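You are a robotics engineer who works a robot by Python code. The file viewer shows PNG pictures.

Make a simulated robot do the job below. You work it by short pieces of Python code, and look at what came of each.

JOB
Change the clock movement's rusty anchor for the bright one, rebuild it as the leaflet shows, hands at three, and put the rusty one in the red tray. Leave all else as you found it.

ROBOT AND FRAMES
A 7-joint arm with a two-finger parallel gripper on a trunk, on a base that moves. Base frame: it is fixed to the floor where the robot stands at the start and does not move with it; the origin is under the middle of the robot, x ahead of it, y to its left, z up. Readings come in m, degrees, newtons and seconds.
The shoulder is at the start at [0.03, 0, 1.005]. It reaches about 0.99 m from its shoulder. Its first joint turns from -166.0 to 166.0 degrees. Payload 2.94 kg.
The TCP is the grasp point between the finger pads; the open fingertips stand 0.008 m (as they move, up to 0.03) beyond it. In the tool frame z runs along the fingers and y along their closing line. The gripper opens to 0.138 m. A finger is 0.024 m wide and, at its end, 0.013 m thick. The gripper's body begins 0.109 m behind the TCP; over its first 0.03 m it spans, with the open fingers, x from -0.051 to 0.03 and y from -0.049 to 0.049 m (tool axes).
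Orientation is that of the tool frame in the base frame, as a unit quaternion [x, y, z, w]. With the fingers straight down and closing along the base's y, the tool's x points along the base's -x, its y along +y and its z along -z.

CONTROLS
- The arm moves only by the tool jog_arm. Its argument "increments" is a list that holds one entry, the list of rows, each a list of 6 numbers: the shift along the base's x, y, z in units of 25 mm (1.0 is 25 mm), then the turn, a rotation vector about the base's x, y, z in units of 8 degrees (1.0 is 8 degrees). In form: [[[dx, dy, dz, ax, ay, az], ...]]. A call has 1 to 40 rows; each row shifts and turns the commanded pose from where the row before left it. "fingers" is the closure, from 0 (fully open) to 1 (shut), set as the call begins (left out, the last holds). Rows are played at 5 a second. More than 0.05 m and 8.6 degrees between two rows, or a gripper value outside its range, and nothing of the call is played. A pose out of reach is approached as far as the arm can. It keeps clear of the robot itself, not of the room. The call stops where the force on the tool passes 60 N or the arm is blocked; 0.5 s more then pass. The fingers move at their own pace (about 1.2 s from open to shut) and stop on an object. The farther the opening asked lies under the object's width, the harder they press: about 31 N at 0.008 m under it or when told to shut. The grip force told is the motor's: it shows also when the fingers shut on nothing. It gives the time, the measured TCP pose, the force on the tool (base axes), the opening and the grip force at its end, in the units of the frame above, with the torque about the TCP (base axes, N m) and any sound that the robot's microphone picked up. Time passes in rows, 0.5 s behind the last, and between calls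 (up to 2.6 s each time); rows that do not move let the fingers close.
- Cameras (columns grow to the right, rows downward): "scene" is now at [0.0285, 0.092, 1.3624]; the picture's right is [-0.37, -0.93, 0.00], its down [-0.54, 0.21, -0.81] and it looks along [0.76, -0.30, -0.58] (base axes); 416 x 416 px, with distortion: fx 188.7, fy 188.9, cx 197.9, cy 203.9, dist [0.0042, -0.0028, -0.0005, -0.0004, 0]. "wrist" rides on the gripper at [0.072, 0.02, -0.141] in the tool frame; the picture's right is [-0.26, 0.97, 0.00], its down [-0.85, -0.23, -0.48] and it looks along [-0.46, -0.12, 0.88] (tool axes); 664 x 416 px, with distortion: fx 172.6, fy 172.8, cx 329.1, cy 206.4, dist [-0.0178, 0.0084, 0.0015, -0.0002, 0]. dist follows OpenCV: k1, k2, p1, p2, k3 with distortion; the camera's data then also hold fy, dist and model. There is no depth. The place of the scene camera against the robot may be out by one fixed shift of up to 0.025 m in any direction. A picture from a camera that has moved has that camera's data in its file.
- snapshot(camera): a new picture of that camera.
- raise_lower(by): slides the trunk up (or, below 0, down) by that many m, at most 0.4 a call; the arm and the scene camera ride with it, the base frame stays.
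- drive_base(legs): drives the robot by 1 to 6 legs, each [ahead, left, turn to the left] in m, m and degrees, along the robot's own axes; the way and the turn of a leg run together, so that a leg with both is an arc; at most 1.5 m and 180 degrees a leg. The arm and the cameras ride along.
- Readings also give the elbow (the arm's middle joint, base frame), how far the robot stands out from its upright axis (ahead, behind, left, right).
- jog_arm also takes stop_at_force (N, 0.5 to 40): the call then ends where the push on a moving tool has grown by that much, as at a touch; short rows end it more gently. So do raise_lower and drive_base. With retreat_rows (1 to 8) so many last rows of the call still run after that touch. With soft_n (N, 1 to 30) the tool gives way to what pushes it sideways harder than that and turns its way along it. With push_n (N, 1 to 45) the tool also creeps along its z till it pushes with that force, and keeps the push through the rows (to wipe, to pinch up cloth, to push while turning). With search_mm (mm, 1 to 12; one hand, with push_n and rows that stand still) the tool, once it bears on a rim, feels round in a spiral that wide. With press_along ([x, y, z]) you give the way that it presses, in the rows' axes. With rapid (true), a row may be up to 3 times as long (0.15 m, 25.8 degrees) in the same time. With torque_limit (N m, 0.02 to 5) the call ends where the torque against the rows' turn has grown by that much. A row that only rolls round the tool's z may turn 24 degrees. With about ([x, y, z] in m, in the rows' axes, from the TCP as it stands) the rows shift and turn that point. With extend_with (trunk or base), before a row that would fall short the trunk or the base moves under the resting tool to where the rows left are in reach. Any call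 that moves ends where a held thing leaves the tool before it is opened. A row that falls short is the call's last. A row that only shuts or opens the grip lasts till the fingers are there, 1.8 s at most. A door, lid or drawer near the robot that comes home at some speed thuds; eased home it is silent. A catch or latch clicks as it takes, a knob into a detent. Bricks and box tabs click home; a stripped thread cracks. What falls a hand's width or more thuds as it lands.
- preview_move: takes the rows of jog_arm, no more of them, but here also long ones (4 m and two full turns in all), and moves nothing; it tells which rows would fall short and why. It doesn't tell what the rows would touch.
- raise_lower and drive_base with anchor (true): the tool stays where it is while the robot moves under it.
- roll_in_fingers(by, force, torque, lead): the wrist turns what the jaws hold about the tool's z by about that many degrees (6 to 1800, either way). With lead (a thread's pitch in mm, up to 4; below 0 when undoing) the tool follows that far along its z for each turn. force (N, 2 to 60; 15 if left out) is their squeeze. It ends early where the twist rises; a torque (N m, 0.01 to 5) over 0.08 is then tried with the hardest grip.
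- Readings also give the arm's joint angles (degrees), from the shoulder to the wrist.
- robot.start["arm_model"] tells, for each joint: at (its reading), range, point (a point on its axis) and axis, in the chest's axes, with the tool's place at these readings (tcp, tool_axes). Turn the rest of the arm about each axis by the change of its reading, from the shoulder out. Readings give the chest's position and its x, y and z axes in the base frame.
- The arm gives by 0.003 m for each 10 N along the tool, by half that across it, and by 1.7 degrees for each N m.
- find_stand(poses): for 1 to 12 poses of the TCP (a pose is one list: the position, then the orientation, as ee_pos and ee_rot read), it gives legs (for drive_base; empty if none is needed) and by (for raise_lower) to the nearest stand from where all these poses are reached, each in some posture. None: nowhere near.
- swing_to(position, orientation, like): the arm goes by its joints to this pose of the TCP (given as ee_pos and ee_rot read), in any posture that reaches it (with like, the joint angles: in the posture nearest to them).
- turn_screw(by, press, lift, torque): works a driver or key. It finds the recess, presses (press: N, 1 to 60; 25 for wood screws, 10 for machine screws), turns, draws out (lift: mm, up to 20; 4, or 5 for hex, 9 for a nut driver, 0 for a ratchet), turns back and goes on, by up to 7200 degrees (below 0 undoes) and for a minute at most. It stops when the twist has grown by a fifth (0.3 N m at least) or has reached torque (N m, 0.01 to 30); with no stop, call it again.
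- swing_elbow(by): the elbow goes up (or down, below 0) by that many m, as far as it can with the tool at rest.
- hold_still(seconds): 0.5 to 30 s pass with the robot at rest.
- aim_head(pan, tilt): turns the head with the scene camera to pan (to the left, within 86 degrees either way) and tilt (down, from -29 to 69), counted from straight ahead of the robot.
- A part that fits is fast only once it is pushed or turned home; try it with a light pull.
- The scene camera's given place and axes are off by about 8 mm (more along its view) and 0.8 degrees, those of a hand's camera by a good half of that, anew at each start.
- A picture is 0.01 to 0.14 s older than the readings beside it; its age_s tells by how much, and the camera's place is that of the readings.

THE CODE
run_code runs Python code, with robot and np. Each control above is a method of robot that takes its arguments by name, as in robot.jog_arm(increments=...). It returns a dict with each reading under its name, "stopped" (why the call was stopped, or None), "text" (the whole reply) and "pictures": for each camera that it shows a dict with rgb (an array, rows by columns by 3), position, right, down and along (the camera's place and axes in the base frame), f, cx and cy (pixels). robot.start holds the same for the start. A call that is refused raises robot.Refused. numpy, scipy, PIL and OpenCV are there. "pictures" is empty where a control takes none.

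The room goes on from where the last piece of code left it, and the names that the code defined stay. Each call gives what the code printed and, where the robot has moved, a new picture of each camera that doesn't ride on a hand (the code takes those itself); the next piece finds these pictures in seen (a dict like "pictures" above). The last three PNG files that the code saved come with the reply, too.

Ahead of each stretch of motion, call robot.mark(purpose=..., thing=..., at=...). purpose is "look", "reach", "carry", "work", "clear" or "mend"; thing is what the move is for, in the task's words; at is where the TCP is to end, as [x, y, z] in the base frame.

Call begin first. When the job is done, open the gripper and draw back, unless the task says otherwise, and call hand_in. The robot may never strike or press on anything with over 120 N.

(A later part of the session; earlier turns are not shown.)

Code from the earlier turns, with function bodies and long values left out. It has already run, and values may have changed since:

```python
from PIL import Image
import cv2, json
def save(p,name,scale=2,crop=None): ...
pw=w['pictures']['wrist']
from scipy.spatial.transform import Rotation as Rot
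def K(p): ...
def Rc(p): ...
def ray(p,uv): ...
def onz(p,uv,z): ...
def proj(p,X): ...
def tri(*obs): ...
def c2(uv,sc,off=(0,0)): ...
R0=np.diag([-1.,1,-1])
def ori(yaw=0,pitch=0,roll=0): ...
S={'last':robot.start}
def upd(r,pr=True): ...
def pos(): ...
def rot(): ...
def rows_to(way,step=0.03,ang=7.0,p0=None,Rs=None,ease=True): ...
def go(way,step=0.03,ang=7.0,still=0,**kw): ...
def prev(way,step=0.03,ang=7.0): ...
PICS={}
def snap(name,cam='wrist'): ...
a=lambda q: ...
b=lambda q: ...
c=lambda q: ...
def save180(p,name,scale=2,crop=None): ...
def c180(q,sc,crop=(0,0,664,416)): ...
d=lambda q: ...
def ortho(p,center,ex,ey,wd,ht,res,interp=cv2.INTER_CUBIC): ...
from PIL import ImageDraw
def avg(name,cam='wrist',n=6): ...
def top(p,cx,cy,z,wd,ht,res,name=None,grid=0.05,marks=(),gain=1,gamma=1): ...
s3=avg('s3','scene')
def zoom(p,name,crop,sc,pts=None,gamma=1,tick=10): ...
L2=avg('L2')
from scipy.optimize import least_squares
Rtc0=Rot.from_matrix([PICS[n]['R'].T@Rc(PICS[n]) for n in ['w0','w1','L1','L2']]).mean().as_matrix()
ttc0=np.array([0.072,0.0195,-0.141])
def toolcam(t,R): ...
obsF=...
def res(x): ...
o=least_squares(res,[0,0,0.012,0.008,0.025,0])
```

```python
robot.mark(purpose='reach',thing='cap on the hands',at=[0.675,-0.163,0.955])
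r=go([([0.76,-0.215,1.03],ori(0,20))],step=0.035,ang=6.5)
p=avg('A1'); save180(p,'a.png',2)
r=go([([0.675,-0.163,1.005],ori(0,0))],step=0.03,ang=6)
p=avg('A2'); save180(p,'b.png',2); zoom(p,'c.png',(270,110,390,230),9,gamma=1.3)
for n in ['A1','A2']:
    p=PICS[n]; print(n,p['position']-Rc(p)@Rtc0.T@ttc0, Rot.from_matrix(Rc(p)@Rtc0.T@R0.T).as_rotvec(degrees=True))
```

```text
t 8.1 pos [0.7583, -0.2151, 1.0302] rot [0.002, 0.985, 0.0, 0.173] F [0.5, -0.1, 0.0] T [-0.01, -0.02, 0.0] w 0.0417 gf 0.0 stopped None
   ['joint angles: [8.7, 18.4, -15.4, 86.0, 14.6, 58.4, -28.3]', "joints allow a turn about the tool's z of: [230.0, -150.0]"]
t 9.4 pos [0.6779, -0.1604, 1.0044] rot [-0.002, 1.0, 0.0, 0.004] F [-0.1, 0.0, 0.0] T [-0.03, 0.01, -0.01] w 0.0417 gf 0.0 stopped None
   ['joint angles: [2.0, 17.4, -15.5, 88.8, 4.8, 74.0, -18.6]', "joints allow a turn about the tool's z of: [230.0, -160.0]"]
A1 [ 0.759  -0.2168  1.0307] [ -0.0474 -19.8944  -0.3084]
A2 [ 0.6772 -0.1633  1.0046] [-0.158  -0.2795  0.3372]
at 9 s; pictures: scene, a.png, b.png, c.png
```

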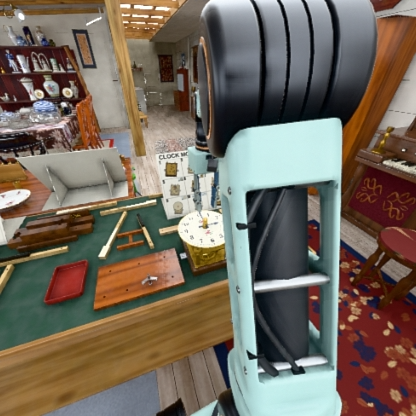

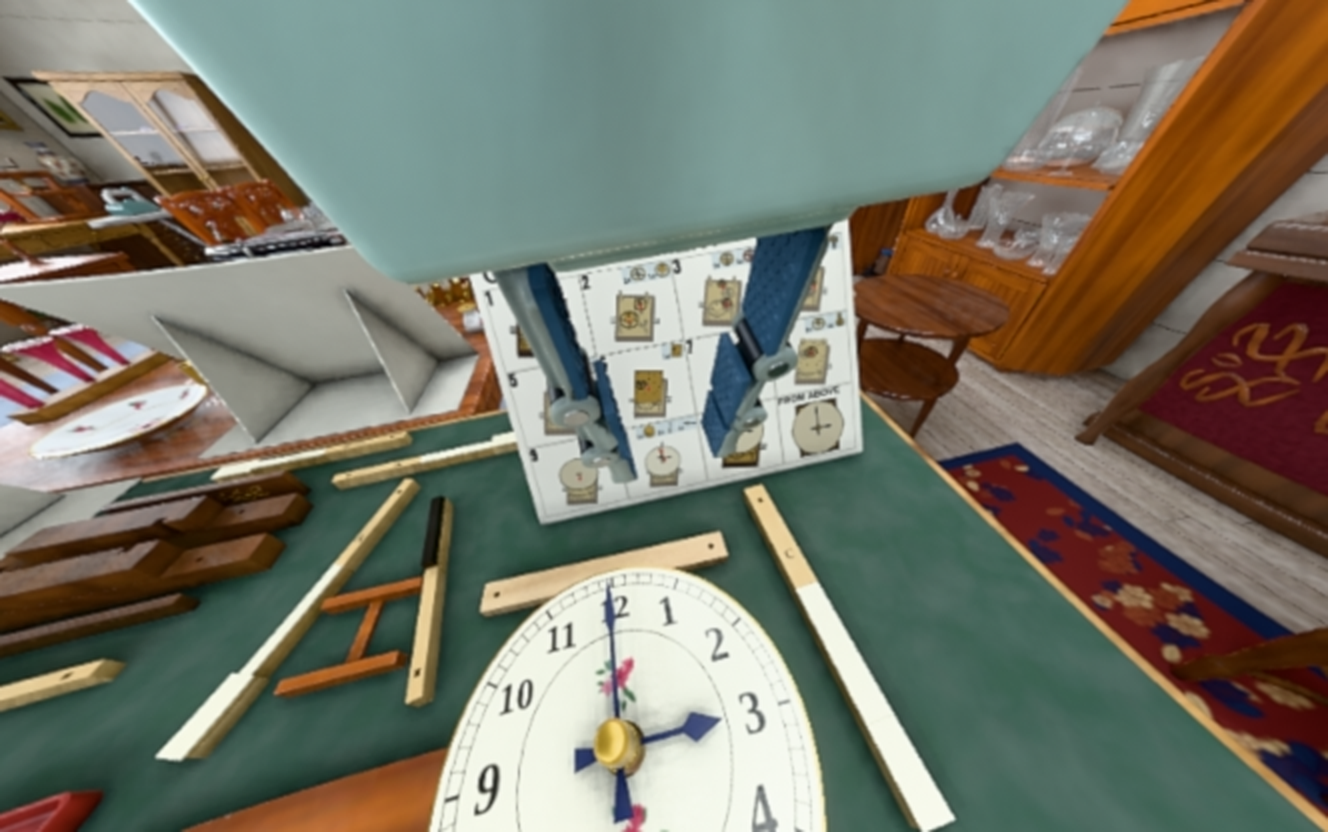

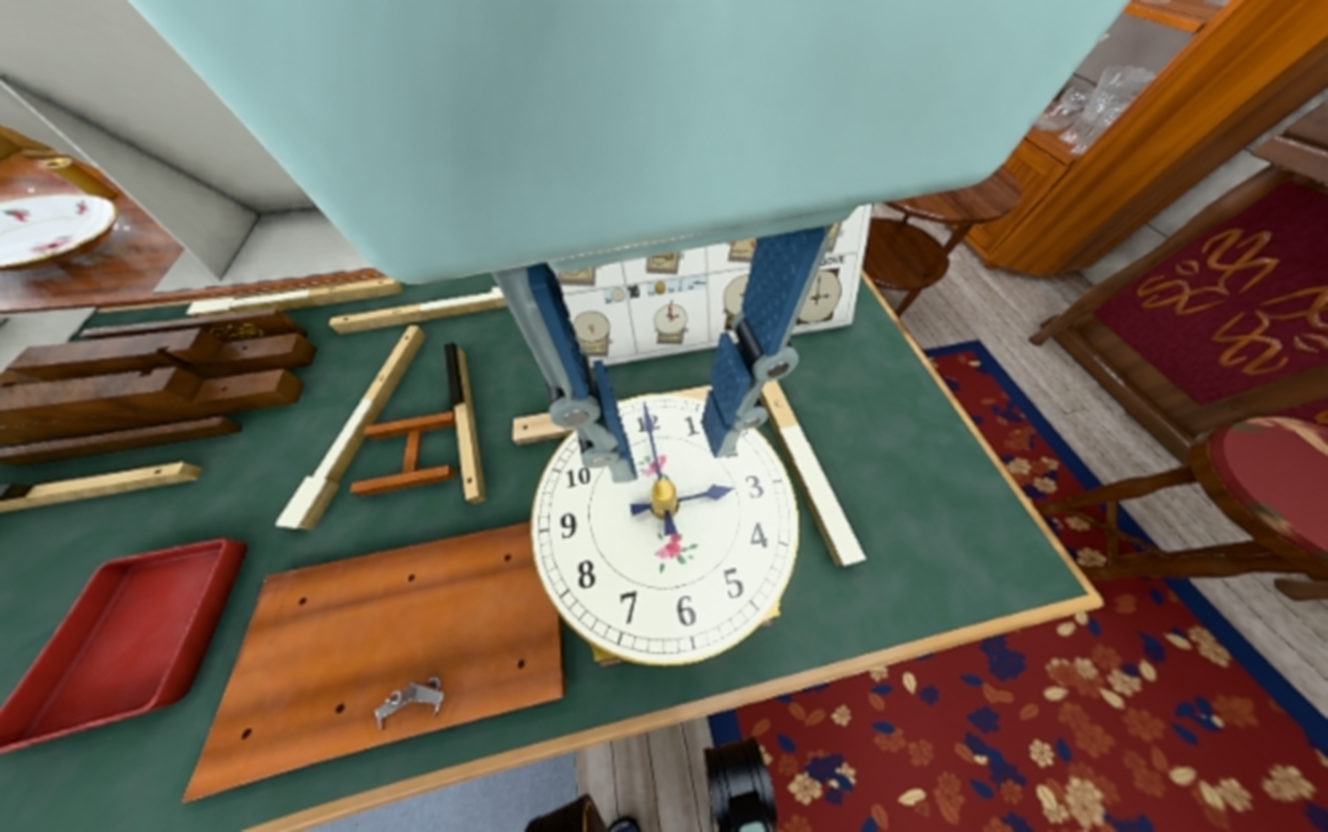

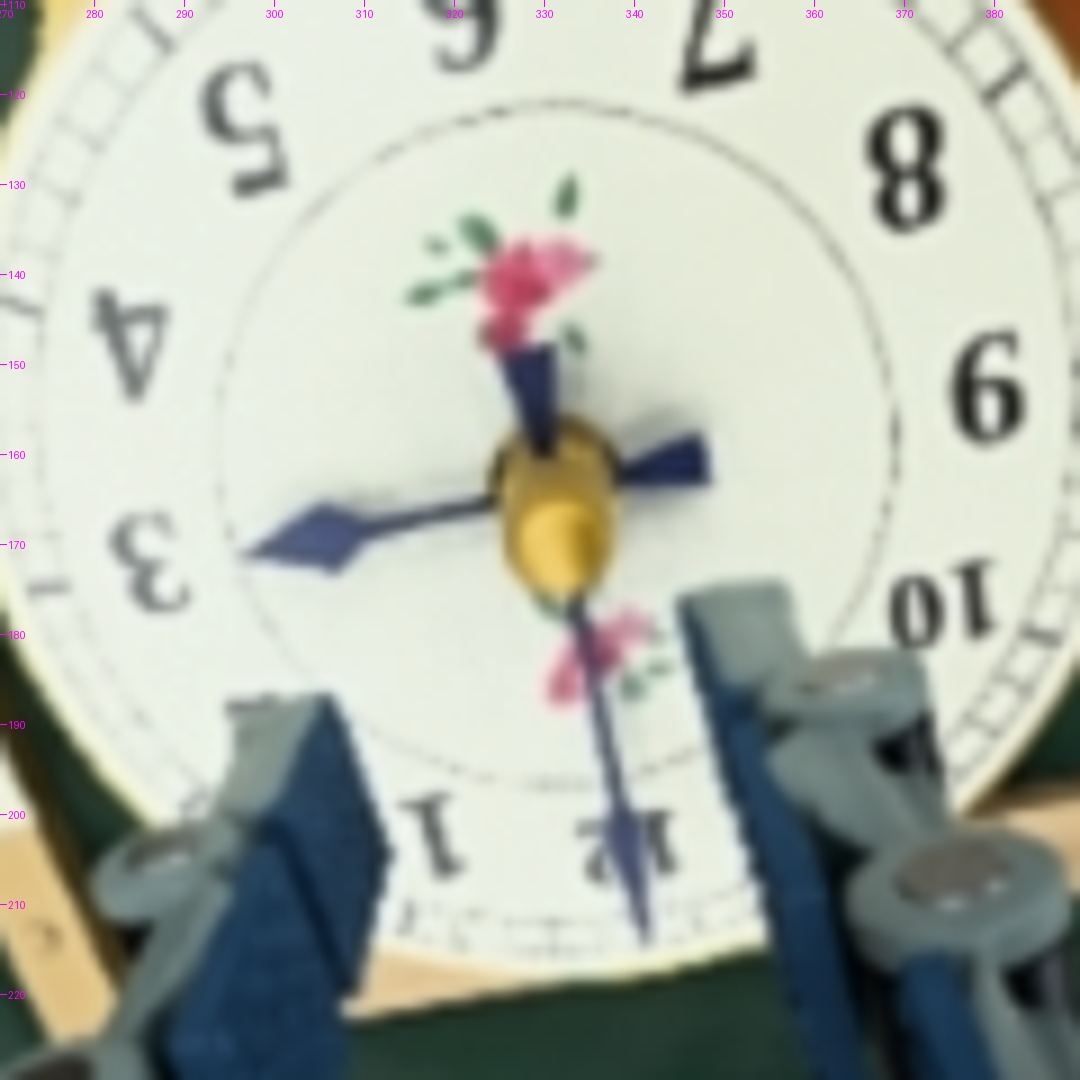

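```python
AM=robot.start['arm_model']
def fk(q):
    T=np.eye(4)
    for i in range(7):
        ax=np.array(AM['axis'][i]); ax/=np.linalg.norm(ax); pt=np.array(AM['point'][i])
        R=Rot.from_rotvec(ax*np.radians(q[i]-AM['at'][i])).as_matrix(); M=np.eye(4); M[:3,:3]=R; M[:3,3]=pt-R@pt; T=T@M
    return T[:3,:3]@np.array(AM['tcp'])+T[:3,3], T[:3,:3]@np.array(AM['tool_axes']).T
Q={'w1':[-11.8, 2.8, 0.3, 95.7, 0.0, 81.5, 12.1],'L1':[37.3, 25.8, 18.3, 94.7, 64.5, 14.3, -81.9],'L2':[43.4, 43.3, 22.7, 76.3, 66.5, 17.1, -92.2],'A1':[8.7, 18.4, -15.4, 86.0, 14.6, 58.4, -28.3],'A2':[2.0, 17.4, -15.5, 88.8, 4.8, 74.0, -18.6]}
tg={'L1':[0.90,-0.24,1.03],'L2':[0.96,-0.33,0.995],'A1':[0.76,-0.215,1.03],'A2':[0.675,-0.163,1.005]}
Rb=Rot.from_euler('z',0.0016).as_matrix(); ch=np.array([0.1765,-0.0405,1.005])
cum=np.array([0.6007,0.043,1.0725]); last=PICS['w1']['tcp']
for n in Q:
    p=PICS[n]
    if n in tg: cum=cum+np.array(tg[n])-last; last=p['tcp']
    f,Rf=fk(Q[n]); f=Rb@f+ch; cam=p['position']-Rc(p)@Rtc0.T@ttc0
    print(n,'cum',cum,'ee-cum',(p['tcp']-cum)*1e3,'cam-cum',(cam-cum)*1e3,'fk-cum',(f-cum)*1e3,'rot cam-fk',Rot.from_matrix(Rc(p)@Rtc0.T@(Rb@Rf).T).as_rotvec(degrees=True),'ee-fk',Rot.from_matrix(p['R']@(Rb@Rf).T).as_rotvec(degrees=True))
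print(S['last']['text'])
```

```text
w1 cum [0.6007 0.043  1.0725] ee-cum [ 0.2 -0.1 -0.6] cam-cum [-0.4351 -0.1848 -0.3293] fk-cum [-0.3164  1.659   0.4633] rot cam-fk [-0.0586  0.0236 -0.2347] ee-fk [-0.1284  0.1026 -0.0959]
L1 cum [ 0.8998 -0.2399  1.0306] ee-cum [-1.2 -1.4 -0.5] cam-cum [-0.8526 -2.7238 -0.1857] fk-cum [-0.36    0.3055 -0.8161] rot cam-fk [-0.1267  0.0025 -0.2016] ee-fk [ 0.034  -0.0394 -0.2216]
L2 cum [ 0.9612 -0.3286  0.9955] ee-cum [ 0.3 -0.6  1.1] cam-cum [ 1.5198 -1.4653 -0.1568] fk-cum [1.3702 0.5706 1.3176] rot cam-fk [ 0.0996  0.1071 -0.1969] ee-fk [ 0.1001 -0.0558 -0.1242]
A1 cum [ 0.7597 -0.2144  1.0289] ee-cum [-1.4 -0.7  1.3] cam-cum [-0.7235 -2.4141  1.8133] fk-cum [-0.3545  2.5042  1.5662] rot cam-fk [-0.072   0.0363 -0.4232] ee-fk [-0.039   0.0077 -0.3386]
A2 cum [ 0.6764 -0.1623  1.0037] ee-cum [1.5 1.9 0.7] cam-cum [ 0.8014 -0.9621  0.9069] fk-cum [1.1639 3.249  1.9382] rot cam-fk [-0.0577  0.1499 -0.2469] ee-fk [ 0.1016 -0.0283 -0.3542]
time: 9.4
ee_pos: [0.6779, -0.1604, 1.0044]
ee_rot: [-0.002, 1.0, 0.0, 0.004]
contact_force: [-0.1, 0.0, 0.0]
torque: [-0.03, 0.01, -0.01]
grip_width: 0.0417
finger_force: 0.0
joint angles: [2.0, 17.4, -15.5, 88.8, 4.8, 74.0, -18.6]
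elbow: [0.3466, -0.0548, 1.3378]
joints allow a turn about the tool's z of: [230.0, -160.0]
trunk travel left (down, up): [-0.225, 0.229]
robot x, y, heading: [0.175, -0.0385, 0.0]
stands out: [0.551, 0.283, 0.283, 0.283]
chest position: [0.177, -0.0397, 1.0053]
chest axes: [[1.0, -0.0016, 0.0], [0.0016, 1.0, 0.0], [0.0, 0.0, 1.0]]
head pan, tilt: [-21.6, 35.4]
at 9 s; pictures: none, as the robot has not moved
```

```python
import time, os
print(os.cpu_count(), cv2.__version__)
sift=cv2.SIFT_create(contrastThreshold=0.02)
def gmask():
    m=np.full((416,664),255,np.uint8)
    cv2.fillPoly(m,[np.array([[90,416],[165,318],[180,262],[215,215],[250,200],[275,200],[275,180],[345,168],[395,160],[470,185],[505,195],[505,275],[610,416]])],0)
    return m
GM=gmask()
def feats(p):
    if 'kp' not in p:
        g=cv2.cvtColor(p['rgb'],cv2.COLOR_RGB2GRAY); g=cv2.resize(g,None,fx=2,fy=2,interpolation=cv2.INTER_CUBIC)
        kp,de=sift.detectAndCompute(g,cv2.resize(GM,None,fx=2,fy=2,interpolation=cv2.INTER_NEAREST))
        p['kp']=np.array([[(k.pt[0]-.25+.5)/2-.5,(k.pt[1]-.25+.5)/2-.5] for k in kp]); p['de']=de
    return p['kp'],p['de']
def nrm(p,uv):
    n=cv2.undistortPointsIter(np.array(uv,float).reshape(-1,1,2),K(p),np.array(p['dist'],float),None,None,(3,30,1e-9))[:,0]
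    return np.c_[n,np.ones(len(n))]
def match(p,q,tol=0.02):
    k1,d1=feats(p);k2,d2=feats(q)
    r1=nrm(p,k1)@Rc(p).T; r2=nrm(q,k2)@Rc(q).T; r1/=np.linalg.norm(r1,axis=1)[:,None]; r2/=np.linalg.norm(r2,axis=1)[:,None]
    b=q['position']-p['position']; n=np.cross(r1,b); n/=np.linalg.norm(n,axis=1)[:,None]
    E=np.abs(n@r2.T); D=np.sqrt(np.maximum((d1**2).sum(1)[:,None]+(d2**2).sum(1)[None]-2*d1@d2.T,0)); D[E>tol]=1e4
    j=D.argmin(1); s=np.sort(D,1); ok=(s[:,0]<0.7*s[:,1])&(s[:,0]<260)&(D.argmin(0)[j]==np.arange(len(j)))
    return k1[ok],k2[j[ok]]
names=['w0','w1','L1','L2','A1','A2']; t=time.time()
MT={}
for i,a_ in enumerate(names):
    for b_ in names[i+1:]:
        m=match(PICS[a_],PICS[b_]); 
        if len(m[0])>=12: MT[a_,b_]=m
        print(a_,b_,len(m[0]),end='; ')
print(time.time()-t)
def ba(names,MT,sp=0.001,sr=0.1,x0=None):
    N=len(names); pre={k:(nrm(PICS[k[0]],v[0]),nrm(PICS[k[1]],v[1])) for k,v in MT.items()}
    def poses(x):
        out={}
        for i,n in enumerate(names):
            p=PICS[n]; Rt=Rc(p)@Rtc0.T; e=x[6+6*i:12+6*i]
            out[n]=(p['position']+Rt@x[:3]+e[:3], Rot.from_rotvec(e[3:]).as_matrix()@Rt@Rot.from_rotvec(x[3:6]).as_matrix()@Rtc0)
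        return out
    def res(x):
        P=poses(x); r=[]
        for (a_,b_),(n1,n2) in pre.items():
            (t1,R1),(t2,R2)=P[a_],P[b_]; b=t2-t1; E=R1.T@np.array([[0,-b[2],b[1]],[b[2],0,-b[0]],[-b[1],b[0],0]])@R2
            l1=n2@E.T; l2=n1@E; e=(n1*l1).sum(1)/np.sqrt((l1[:,:2]**2).sum(1)+(l2[:,:2]**2).sum(1))*172.6/0.3
            r.append(np.sign(e)*np.sqrt(2*np.log1p(e*e/2)))
        r.append(x[:3]/0.004); r.append(x[3:6]/np.radians(0.4))
        e=x[6:].reshape(N,6); r.append((e[:,:3]/sp).ravel()); r.append((e[:,3:]/np.radians(sr)).ravel())
        return np.concatenate(r)
    o=least_squares(res,np.zeros(6+6*N) if x0 is None else x0,x_scale=0.001); return o,poses(o.x)
for sp,sr in [(1e-5,0.001),(0.001,0.1)]:
    o,PB=ba(names,MT,sp,sr); print('cost',o.cost,len(o.fun),np.median(np.abs(o.fun))); print('mount',o.x[:3]*1e3,np.degrees(o.x[3:6]))
    C=np.linalg.inv(o.jac.T@o.jac); print('sd',np.sqrt(np.diag(C))[:3]*1e3,np.degrees(np.sqrt(np.diag(C))[3:6]))
e=o.x[6:].reshape(-1,6); print(np.c_[e[:,:3]*1e3,np.degrees(e[:,3:])])
```

```text
2 4.12.0
w0 w1 542; w0 L1 14; w0 L2 12; w0 A1 28; w0 A2 246; w1 L1 11; w1 L2 14; w1 A1 55; w1 A2 316; L1 L2 541; L1 A1 42; L1 A2 24; L2 A1 11; L2 A2 14; A1 A2 132; 2.9711227416992188
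cost 2099.348540435357 2022 0.8803696160976233
mount [ 1.3897  3.1658 -1.9391] [0.0139 0.5279 0.6651]
sd [0.2186 3.5028 0.1411] [0.0208 0.0212 0.0152]
cost 1555.5122513039612 2022 0.4834561399476904
mount [ 1.0403  0.1123 -1.1012] [-0.0902 -0.1065  0.6337]
sd [1.6291 3.9969 1.4462] [0.0925 0.2304 0.0974]
[[ 0.5392  0.484  -0.5006  0.0295 -0.018  -0.0874]
 [ 0.1141 -0.3498  1.267   0.0433 -0.0461  0.0334]
 [ 0.4189  0.5215 -0.1329  0.1898  0.1763  0.0563]
 [-0.3881 -0.5471  0.1069 -0.0302  0.029   0.0043]
 [-0.1541 -0.3398 -0.221  -0.2009  0.0344  0.0972]
 [-0.5307  0.2313 -0.5218 -0.0489 -0.1822 -0.0436]]
at 9 s; pictures: none, as the robot has not moved
```

```python
# fixed mount correction: z from the fingertips (4 mm back), roll from the matching
def refine(names,MT,sp=0.0008,sr=0.12):
    o,PB=ba(names,MT,sp,sr); return o,PB
def view(n):
    p=dict(PICS[n]); t,R=PB[n]; p['position']=t; p['right'],p['down'],p['along']=R.T; return p
zoom(PICS['A1'],'a.png',(290,0,410,130),9,gamma=1.3)
zoom(PICS['A2'],'b.png',(305,140,360,195),18,gamma=1.0,tick=5)
zoom(PICS['A1'],'c.png',(325,15,380,70),18,gamma=1.0,tick=5)
```

```text
at 9 s; pictures: a.png, b.png, c.png
```

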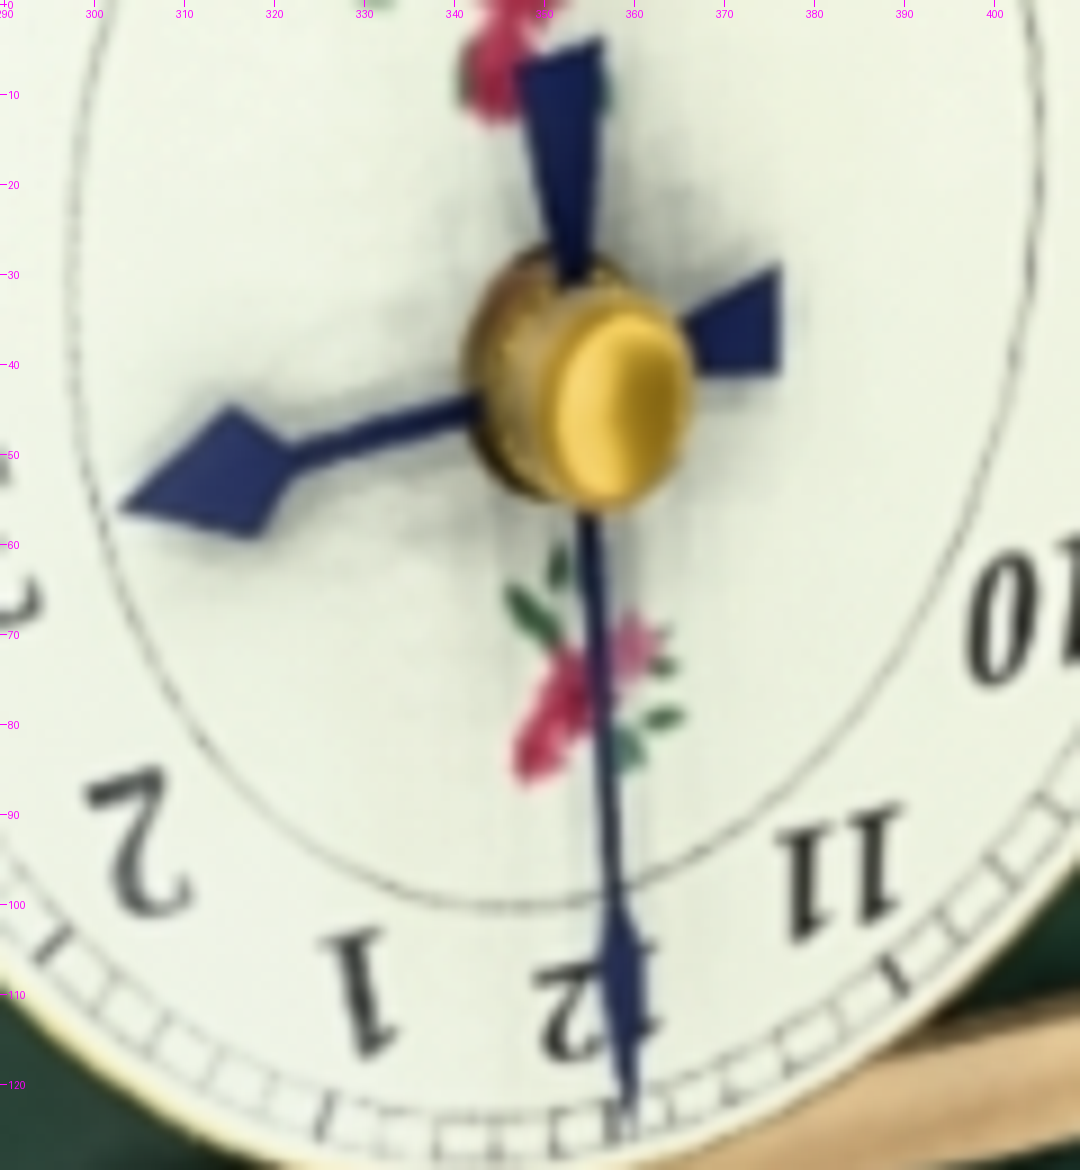

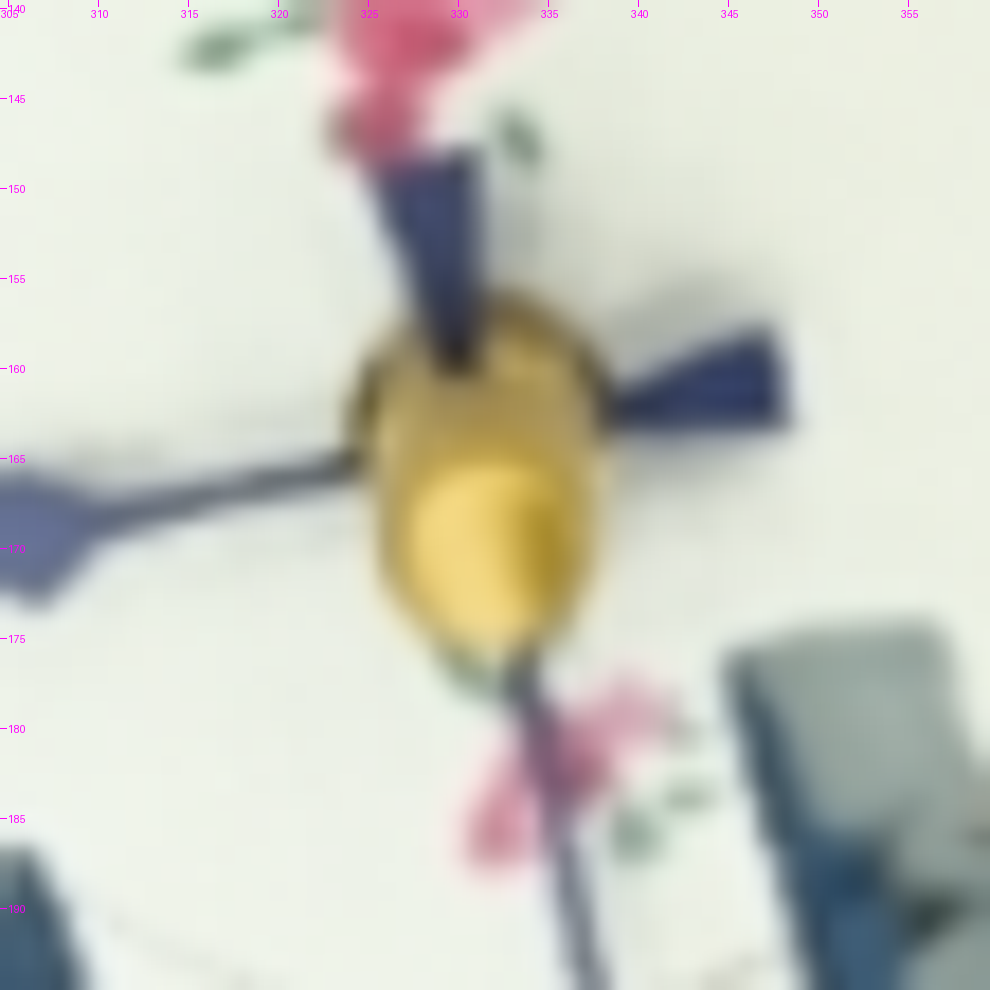

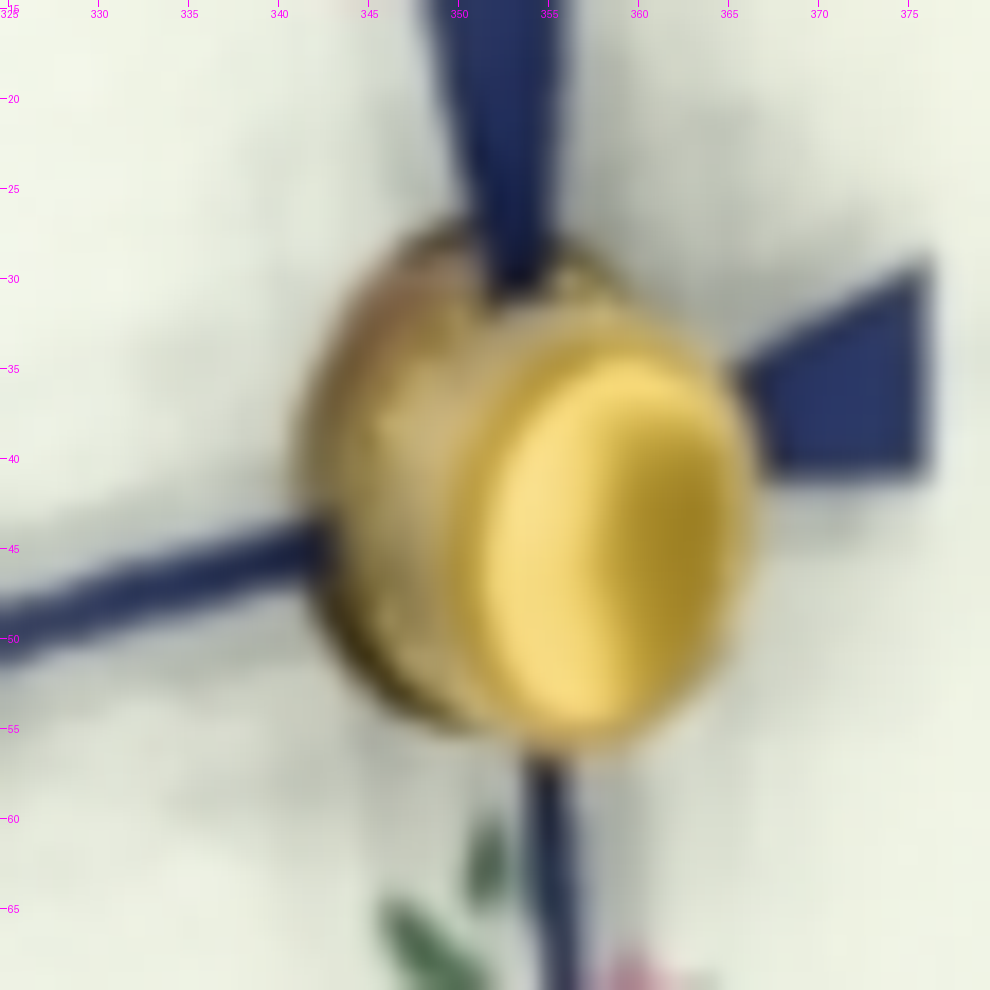

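```python
def skew(b): return np.array([[0,-b[2],b[1]],[b[2],0,-b[0]],[-b[1],b[0],0]])
def ba(names,MT,sp=0.0008,sr=0.12):
    N=len(names); pre={k:(nrm(PICS[k[0]],v[0]),nrm(PICS[k[1]],v[1])) for k,v in MT.items() if k[0] in names and k[1] in names}
    base={n:Rc(PICS[n])@Rtc0.T for n in names}
    def poses(x):
        out={}; Rm=Rot.from_rotvec(x[3:6]).as_matrix()@Rtc0
        for i,n in enumerate(names):
            p=PICS[n]; e=x[6+6*i:12+6*i]; Rt=Rot.from_rotvec(e[3:]).as_matrix()@base[n]
            out[n]=(p['position']+Rt@x[:3]+e[:3], Rt@Rm)
        return out
    def res(x):
        P=poses(x); r=[]
        for (a_,b_),(n1,n2) in pre.items():
            (t1,R1),(t2,R2)=P[a_],P[b_]; E=R1.T@skew(t2-t1)@R2
            l1=n2@E.T; l2=n1@E; e=(n1*l1).sum(1)/np.sqrt((l1[:,:2]**2).sum(1)+(l2[:,:2]**2).sum(1))*172.6/0.3
            r.append(np.sign(e)*np.sqrt(2*np.log1p(e*e/2)))
        r.append(x[:3]/0.004); r.append(x[3:6]/np.radians(0.4))
        e=x[6:].reshape(N,6); r.append((e[:,:3]/sp).ravel()); r.append((e[:,3:]/np.radians(sr)).ravel())
        q=toolcam(ttc0+x[:3],Rot.from_rotvec(x[3:6]).as_matrix()@Rtc0)
        X=[[sx*0.0116,sy*w/2,0.0083 if w>0.1 else 0.029] for w,sy,sx,uv in obsF]
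        r.append(((proj(q,X)-np.array([f[3] for f in obsF]))/0.6).ravel())
        return np.concatenate(r)
    o=least_squares(res,np.zeros(6+6*N),x_scale=0.001); return o,poses(o.x)
o,PB=ba(names,MT); print('mount',o.x[:3]*1e3,np.degrees(o.x[3:6]),o.fun[-14:]*0.6)
e=o.x[6:].reshape(-1,6); print(np.c_[e[:,:3]*1e3,np.degrees(e[:,3:])])
A1,A2=view('A1'),view('A2')
for n,u,v in [('cap',(358.3,45.0),(331.8,170.7)),('htip',(302.7,56.3),(296.3,171.2)),('htail1',(376.3,28.5),(347.3,157.4)),('htail2',(376.2,41.2),(348.4,163.5)),('mtail',(356.6,3.3),(331.2,147.3)),('mtip',(359.5,124.5),(341.5,215)),('leaf',(363.2,79.3),(342.7,183.8))]:
    print(n,tri((A1,u),(A2,v)))
```

```text
mount [-0.7278  1.4529 -2.3911] [-0.0027 -0.0368  0.5717] [ 0.1558  0.2078 -0.2689  0.2194  0.1757 -0.5539  0.2357  0.2578 -0.0802  0.1709  0.3192  0.1514 -0.4929 -0.0507]
[[ 0.2575  0.2358 -0.4315  0.0258 -0.0214 -0.1253]
 [-0.1133 -0.4807  1.178   0.0383 -0.0501 -0.0017]
 [ 0.7111  0.7629 -0.0712  0.1724  0.205   0.0738]
 [-0.0681 -0.3312  0.304  -0.0525  0.0558  0.0303]
 [-0.1372 -0.1052 -0.5416 -0.1926  0.0348  0.0966]
 [-0.6508 -0.0818 -0.4391 -0.0549 -0.1851 -0.0767]]
cap (array([ 0.6691, -0.1566,  0.9355]), [0.6, 0.6])
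htip (array([ 0.6661, -0.2086,  0.9029]), [0.8, 0.8])
htail1 (array([ 0.6654, -0.1329,  0.9078]), [0.9, 0.9])
htail2 (array([ 0.6746, -0.1331,  0.9063]), [1.0, 1.0])
mtail (array([ 0.6451, -0.1505,  0.915 ]), [0.6, 0.6])
mtip (array([ 0.7486, -0.1619,  0.9154]), [0.6, 0.6])
leaf (array([ 0.705 , -0.1482,  0.8988]), [0.8, 0.8])
at 9 s; pictures: none, as the robot has not moved
```

```python
def gray(p): return cv2.cvtColor(p['rgb'],cv2.COLOR_RGB2GRAY)
def omap(p,cx,cy,z,wd,ht,res):
    xs=(np.arange(int(wd/res))+.5)*res-wd/2; ys=(np.arange(int(ht/res))+.5)*res-ht/2
    X=np.stack(np.broadcast_arrays(cx-ys[:,None],cy-xs[None,:],np.array(z)),-1)
    cc=(X-np.array(p['position']))@Rc(p); zc=np.maximum(cc[...,2],1e-3); x=cc[...,0]/zc; y=cc[...,1]/zc; r2=np.minimum(x*x+y*y,9)
    k1,k2,p1,p2,k3=p['dist']; f=1+k1*r2+k2*r2*r2
    u=p['f']*(x*f+2*p1*x*y+p2*(r2+2*x*x))+p['cx']; v=p['fy']*(y*f+p1*(r2+2*y*y)+2*p2*x*y)+p['cy']
    return u.astype(np.float32),v.astype(np.float32),zc
def wmatch(p,q,planes,hw=9,sr=7,thr=0.93,mx=250):
    U=[];V=[]
    for (cx,cy,z,wd,ht,res) in planes:
        ims=[];mp=[];ok=None
        for c_ in (p,q):
            u,v,zc=omap(c_,cx,cy,z,wd,ht,res); m=cv2.remap(c_.get('mask',GM),u,v,cv2.INTER_NEAREST)>0
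            m&=(u>3)&(u<660)&(v>3)&(v<412); ok=m if ok is None else ok&m
            ims.append(cv2.GaussianBlur(cv2.remap(gray(c_).astype(np.float32),u,v,cv2.INTER_CUBIC),(0,0),0.8)); mp.append((u,v))
        ok=cv2.erode(ok.astype(np.uint8),np.ones((2*(hw+sr)+3,)*2,np.uint8),borderValue=0)
        if ok.sum()<50: continue
        ev=cv2.cornerMinEigenVal(ims[0],9); 
        cs=cv2.goodFeaturesToTrack(ims[0],mx,0.01,9,mask=ok,blockSize=9)
        if cs is None: continue
        for x,y in cs[:,0].astype(int):
            T=ims[0][y-hw:y+hw+1,x-hw:x+hw+1]; W=ims[1][y-hw-sr:y+hw+sr+1,x-hw-sr:x+hw+sr+1]
            if T.std()<5: continue
            C=cv2.matchTemplate(W,T,cv2.TM_CCOEFF_NORMED); j,i=np.unravel_index(C.argmax(),C.shape)
            if C[j,i]<thr or min(i,j)==0 or max(i,j)==2*sr: continue
            g=np.array([C[j,i+1]-C[j,i-1],C[j+1,i]-C[j-1,i]])/2
            hxy=(C[j+1,i+1]+C[j-1,i-1]-C[j+1,i-1]-C[j-1,i+1])/4
            H=np.array([[C[j,i+1]+C[j,i-1]-2*C[j,i],hxy],[hxy,C[j+1,i]+C[j-1,i]-2*C[j,i]]])
            if np.linalg.eigvalsh(H).max()>-0.02: continue
            d=-np.linalg.solve(H,g)
            if np.abs(d).max()>1: continue
            x2,y2=x+i-sr+d[0],y+j-sr+d[1]
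            U.append([mp[0][0][y,x],mp[0][1][y,x]]); V.append([cv2.getRectSubPix(mp[1][0],(1,1),(x2,y2))[0,0],cv2.getRectSubPix(mp[1][1],(1,1),(x2,y2))[0,0]])
    return np.array(U,float).reshape(-1,2),np.array(V,float).reshape(-1,2)
PL=[(0.80,0.05,0.78,1.2,0.6,0.0015),(0.669,-0.157,0.899,0.22,0.22,0.0009),(0.2,0,0.0,2.6,1.6,0.006)]
MT2={}
for i,a_ in enumerate(names):
    for b_ in names[i+1:]:
        m=wmatch(view(a_),view(b_),PL); print(a_,b_,len(m[0]),end='; ')
        if (a_,b_) in [('L1','L2'),('L1','A1')]: m=(np.r_[m[0],MT[a_,b_][0]],np.r_[m[1],MT[a_,b_][1]])
        if len(m[0])>=8: MT2[a_,b_]=m
o,PB=ba(names,MT2); print('\nmount',o.x[:3]*1e3,np.degrees(o.x[3:6]),np.median(np.abs(o.fun))*0.3)
e=o.x[6:].reshape(-1,6); print(np.c_[e[:,:3]*1e3,np.degrees(e[:,3:])])
A1,A2=view('A1'),view('A2')
for n,u,v in [('cap',(358.3,45.0),(331.8,170.7)),('htip',(302.7,56.3),(296.3,171.2)),('htail1',(376.3,28.5),(347.3,157.4)),('htail2',(376.2,41.2),(348.4,163.5)),('mtail',(356.6,3.3),(331.2,147.3)),('mtip',(359.5,124.5),(341.5,215)),('leaf',(363.2,79.3),(342.7,183.8))]:
    print(n,tri((A1,u),(A2,v)))
def tris(p,q,m): 
    o=[tri((p,u),(q,v)) for u,v in zip(*m)]; return np.array([x[0] for x in o]),np.array([x[1][0] for x in o])
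X,e=tris(view('w1'),A2,wmatch(view('w1'),A2,PL[1:2])); print('dial w1-A2',np.median(X[:,2]),X[:,2].std(),np.median(e),len(X))
X,e=tris(A1,A2,wmatch(A1,A2,PL[1:2])); print('dial A1-A2',np.median(X[:,2]),X[:,2].std(),np.median(e),len(X))
X,e=tris(view('w1'),A2,wmatch(view('w1'),A2,PL[:1])); print(np.round(X[np.argsort(X[:,2])][::3],4))
```

```text
w0 w1 44; w0 L1 0; w0 L2 0; w0 A1 0; w0 A2 13; w1 L1 0; w1 L2 0; w1 A1 0; w1 A2 22; L1 L2 0; L1 A1 1; L1 A2 0; L2 A1 0; L2 A2 0; A1 A2 4; 
mount [-1.3797  1.3304 -2.8265] [0.0164 0.2198 0.4316] 0.141758960715456
[[-0.0855 -0.1022 -0.187   0.0017  0.0562 -0.0423]
 [ 0.099   0.0491  0.2059 -0.0056  0.0188  0.0277]
 [ 0.6896  0.544  -0.0551  0.1572  0.1701  0.0212]
 [-0.3699 -0.4485  0.3569 -0.0656  0.0048 -0.0111]
 [-0.3197 -0.0955 -0.3019 -0.071  -0.1497  0.0069]
 [-0.0135  0.0531 -0.0189  0.0039 -0.0629  0.0056]]
cap (array([ 0.6693, -0.1562,  0.9353]), [0.5, 0.5])
htip (array([ 0.6663, -0.2085,  0.9023]), [0.8, 0.8])
htail1 (array([ 0.6654, -0.1324,  0.9073]), [1.0, 1.0])
htail2 (array([ 0.6746, -0.1326,  0.9056]), [1.1, 1.1])
mtail (array([ 0.6451, -0.1502,  0.9149]), [0.7, 0.7])
mtip (array([ 0.7499, -0.1613,  0.9131]), [0.7, 0.7])
leaf (array([ 0.7054, -0.1476,  0.8973]), [0.9, 0.9])
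dial w1-A2 0.8986378414191075 7.816295260874159e-05 0.05 6
Traceback (most recent call last):
  File "code19", line 52, in <module>
    X,e=tris(A1,A2,wmatch(A1,A2,PL[1:2])); print('dial A1-A2',np.median(X[:,2]),X[:,2].std(),np.median(e),len(X))
                                                                        ~^^^^^
IndexError: too many indices for array: array is 1-dimensional, but 2 were indexed
at 9 s; pictures: none, as the robot has not moved
```

```python
def tipz(w): return float(np.interp(w,[0,0.02,0.0417,0.07,0.10,0.12,0.1379],[0.030,0.030,0.029,0.026,0.020,0.0145,0.0083]))
MOUNT=[np.array([-0.001,0.0014,-0.0026]),Rot.from_rotvec(np.radians([0,0.1,0.5])).as_matrix()]
def tcam(): return toolcam(ttc0+MOUNT[0],MOUNT[1]@Rtc0)
def fmask(w):
    m=np.full((416,664),255,np.uint8); q=tcam(); t=tipz(w)
    cv2.fillPoly(m,[np.array([[90,416],[165,320],[470,268],[500,272],[610,416]])],0)
    for s in (-1,1):
        A=[[x,s*y,z] for x in(-.015,.015) for y,z in[(w/2-.002,t+.002),(w/2+.015,t+.002),(w/2-.002,t-.07),(w/2+.034,t-.07),(w/2+.024,t-.02)]]
        B=[[x,s*y,z] for x in(-.015,.015) for y,z in[(w/2-.002,t-.06),(w/2+.034,t-.06),(0.012,-.10),(0.05,-.10)]]
        for P_ in(A,B): cv2.fillConvexPoly(m,cv2.convexHull(np.round(proj(q,P_)).astype(np.int32)),0)
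    return m
for n in names: PICS[n]['mask']=fmask(PICS[n]['w'])
import inspect
def wmatch(p,q,planes,hw=9,sr=7,thr=0.92,mx=300):
    U=[];V=[]
    for (cx,cy,z,wd,ht,res) in planes:
        ims=[];mp=[];ok=None
        for c_ in (p,q):
            u,v,zc=omap(c_,cx,cy,z,wd,ht,res); m=cv2.remap(c_.get('mask',GM),u,v,cv2.INTER_NEAREST)>0
            m&=(u>3)&(u<660)&(v>3)&(v<412); ok=m if ok is None else ok&m
            ims.append(cv2.GaussianBlur(cv2.remap(gray(c_).astype(np.float32),u,v,cv2.INTER_CUBIC),(0,0),1.0)); mp.append((u,v))
        ok=cv2.erode(ok.astype(np.uint8),np.ones((2*hw+5,)*2,np.uint8),borderValue=0); b=hw+sr+1; ok[:b]=0;ok[-b:]=0;ok[:,:b]=0;ok[:,-b:]=0
        if ok.sum()<50: continue
        cs=cv2.goodFeaturesToTrack(ims[0],mx,0.004,8,mask=ok,blockSize=9)
        if cs is None: continue
        for x,y in cs[:,0].astype(int):
            T=ims[0][y-hw:y+hw+1,x-hw:x+hw+1]; W=ims[1][y-hw-sr:y+hw+sr+1,x-hw-sr:x+hw+sr+1]
            if T.std()<2.5: continue
            C=cv2.matchTemplate(W,T,cv2.TM_CCOEFF_NORMED); j,i=np.unravel_index(C.argmax(),C.shape)
            if C[j,i]<thr or min(i,j)==0 or max(i,j)==2*sr: continue
            g=np.array([C[j,i+1]-C[j,i-1],C[j+1,i]-C[j-1,i]])/2
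            hxy=(C[j+1,i+1]+C[j-1,i-1]-C[j+1,i-1]-C[j-1,i+1])/4
            H=np.array([[C[j,i+1]+C[j,i-1]-2*C[j,i],hxy],[hxy,C[j+1,i]+C[j-1,i]-2*C[j,i]]]); ev=np.linalg.eigvalsh(H)
            if ev[1]>-0.006 or ev[1]/ev[0]<0.1: continue
            d=-np.linalg.solve(H,g)
            if np.abs(d).max()>1: continue
            x2,y2=float(x+i-sr+d[0]),float(y+j-sr+d[1])
            U.append([mp[0][0][y,x],mp[0][1][y,x]]); V.append([cv2.getRectSubPix(mp[1][0],(1,1),(x2,y2))[0,0],cv2.getRectSubPix(mp[1][1],(1,1),(x2,y2))[0,0]])
    return np.array(U,float).reshape(-1,2),np.array(V,float).reshape(-1,2)
PL=[(0.80,0.05,0.78,1.2,0.6,0.0015),(0.669,-0.157,0.899,0.24,0.24,0.0009),(0.2,0,0.0,2.6,1.6,0.006)]
MT2={}
for i,a_ in enumerate(names):
    for b_ in names[i+1:]:
        m=wmatch(view(a_),view(b_),PL); print(a_,b_,len(m[0]),end='; ')
        if (a_,b_) in [('L1','L2'),('L1','A1'),('A1','A2')]: m=(np.r_[m[0],MT[a_,b_][0]],np.r_[m[1],MT[a_,b_][1]])
        if len(m[0])>=8: MT2[a_,b_]=m
o,PB=ba(names,MT2); print('\nmount',o.x[:3]*1e3,np.degrees(o.x[3:6]),np.median(np.abs(o.fun))*0.3)
e=o.x[6:].reshape(-1,6); print(np.c_[e[:,:3]*1e3,np.degrees(e[:,3:])])
A1,A2=view('A1'),view('A2')
for n,u,v in [('cap',(358.3,45.0),(331.8,170.7)),('htip',(302.7,56.3),(296.3,171.2)),('htail1',(376.3,28.5),(347.3,157.4)),('htail2',(376.2,41.2),(348.4,163.5)),('mtail',(356.6,3.3),(331.2,147.3)),('mtip',(359.5,124.5),(341.5,215)),('leaf',(363.2,79.3),(342.7,183.8))]:
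    print(n,tri((A1,u),(A2,v)))
X,e=tris(view('w1'),A2,wmatch(view('w1'),A2,PL[1:2])); print('dial w1-A2',np.median(X[:,2]),X[:,2].std(),np.median(e),len(X))
X,e=tris(A1,A2,wmatch(A1,A2,PL[1:2])); print('dial A1-A2',np.median(X[:,2]),X[:,2].std(),np.median(e),len(X))
X,e=tris(view('w1'),A2,wmatch(view('w1'),A2,PL[:1])); print(np.round(X[np.argsort(X[:,2])][::2],4))
top(A2,0.669,-0.157,0.899,0.24,0.24,0.00024,'a.png',grid=0.02)
```

```text
w0 w1 97; w0 L1 0; w0 L2 0; w0 A1 5; w0 A2 34; w1 L1 0; w1 L2 0; w1 A1 19; w1 A2 73; L1 L2 0; L1 A1 8; L1 A2 0; L2 A1 2; L2 A2 0; A1 A2 60; 
mount [-1.1438  1.0484 -2.9784] [-0.0658  0.1651  0.3965] 0.14526024711705326
[[-0.1668 -0.0552 -0.3625  0.0295 -0.0089 -0.0462]
 [ 0.3161 -0.0207  0.6311  0.0146 -0.1001  0.0154]
 [ 0.5615  0.6191 -0.0653  0.161   0.2996  0.0251]
 [-0.368  -0.3593  0.194  -0.0546  0.1306 -0.0079]
 [-0.564  -0.1771 -0.049  -0.1163 -0.0353  0.1164]
 [ 0.2212 -0.007  -0.3486 -0.0453 -0.2627 -0.0832]]
cap (array([ 0.6686, -0.1566,  0.9387]), [0.1, 0.1])
htip (array([ 0.6658, -0.2082,  0.906 ]), [0.1, 0.1])
htail1 (array([ 0.6648, -0.1332,  0.9115]), [0.2, 0.2])
htail2 (array([ 0.6738, -0.1334,  0.91  ]), [0.3, 0.3])
mtail (array([ 0.6448, -0.1508,  0.9186]), [0.1, 0.1])
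mtip (array([ 0.7476, -0.1616,  0.9178]), [0.0, 0.0])
leaf (array([ 0.704 , -0.1482,  0.902 ]), [0.2, 0.2])
dial w1-A2 0.8983448829306887 0.0006124784534402652 0.1 24
dial A1-A2 0.9039945855152607 0.004375527384449129 0.2 9
[[ 1.0227 -0.2397  0.7738]
 [ 0.8187  0.1153  0.7794]
 [ 0.8168  0.0972  0.78  ]
 [ 0.6087 -0.0299  0.7829]
 [ 0.693   0.0908  0.7871]
 [ 0.6134  0.222   0.7876]
 [ 0.8049  0.1571  0.7877]
 [ 0.5941  0.2232  0.7883]
 [ 0.8081  0.0539  0.789 ]
 [ 0.8745  0.1538  0.7896]
 [ 0.8696  0.0569  0.7897]
 [ 0.5981 -0.3332  0.7912]
 [ 0.9124 -0.2407  0.7961]]
at 9 s; pictures: a.png
```

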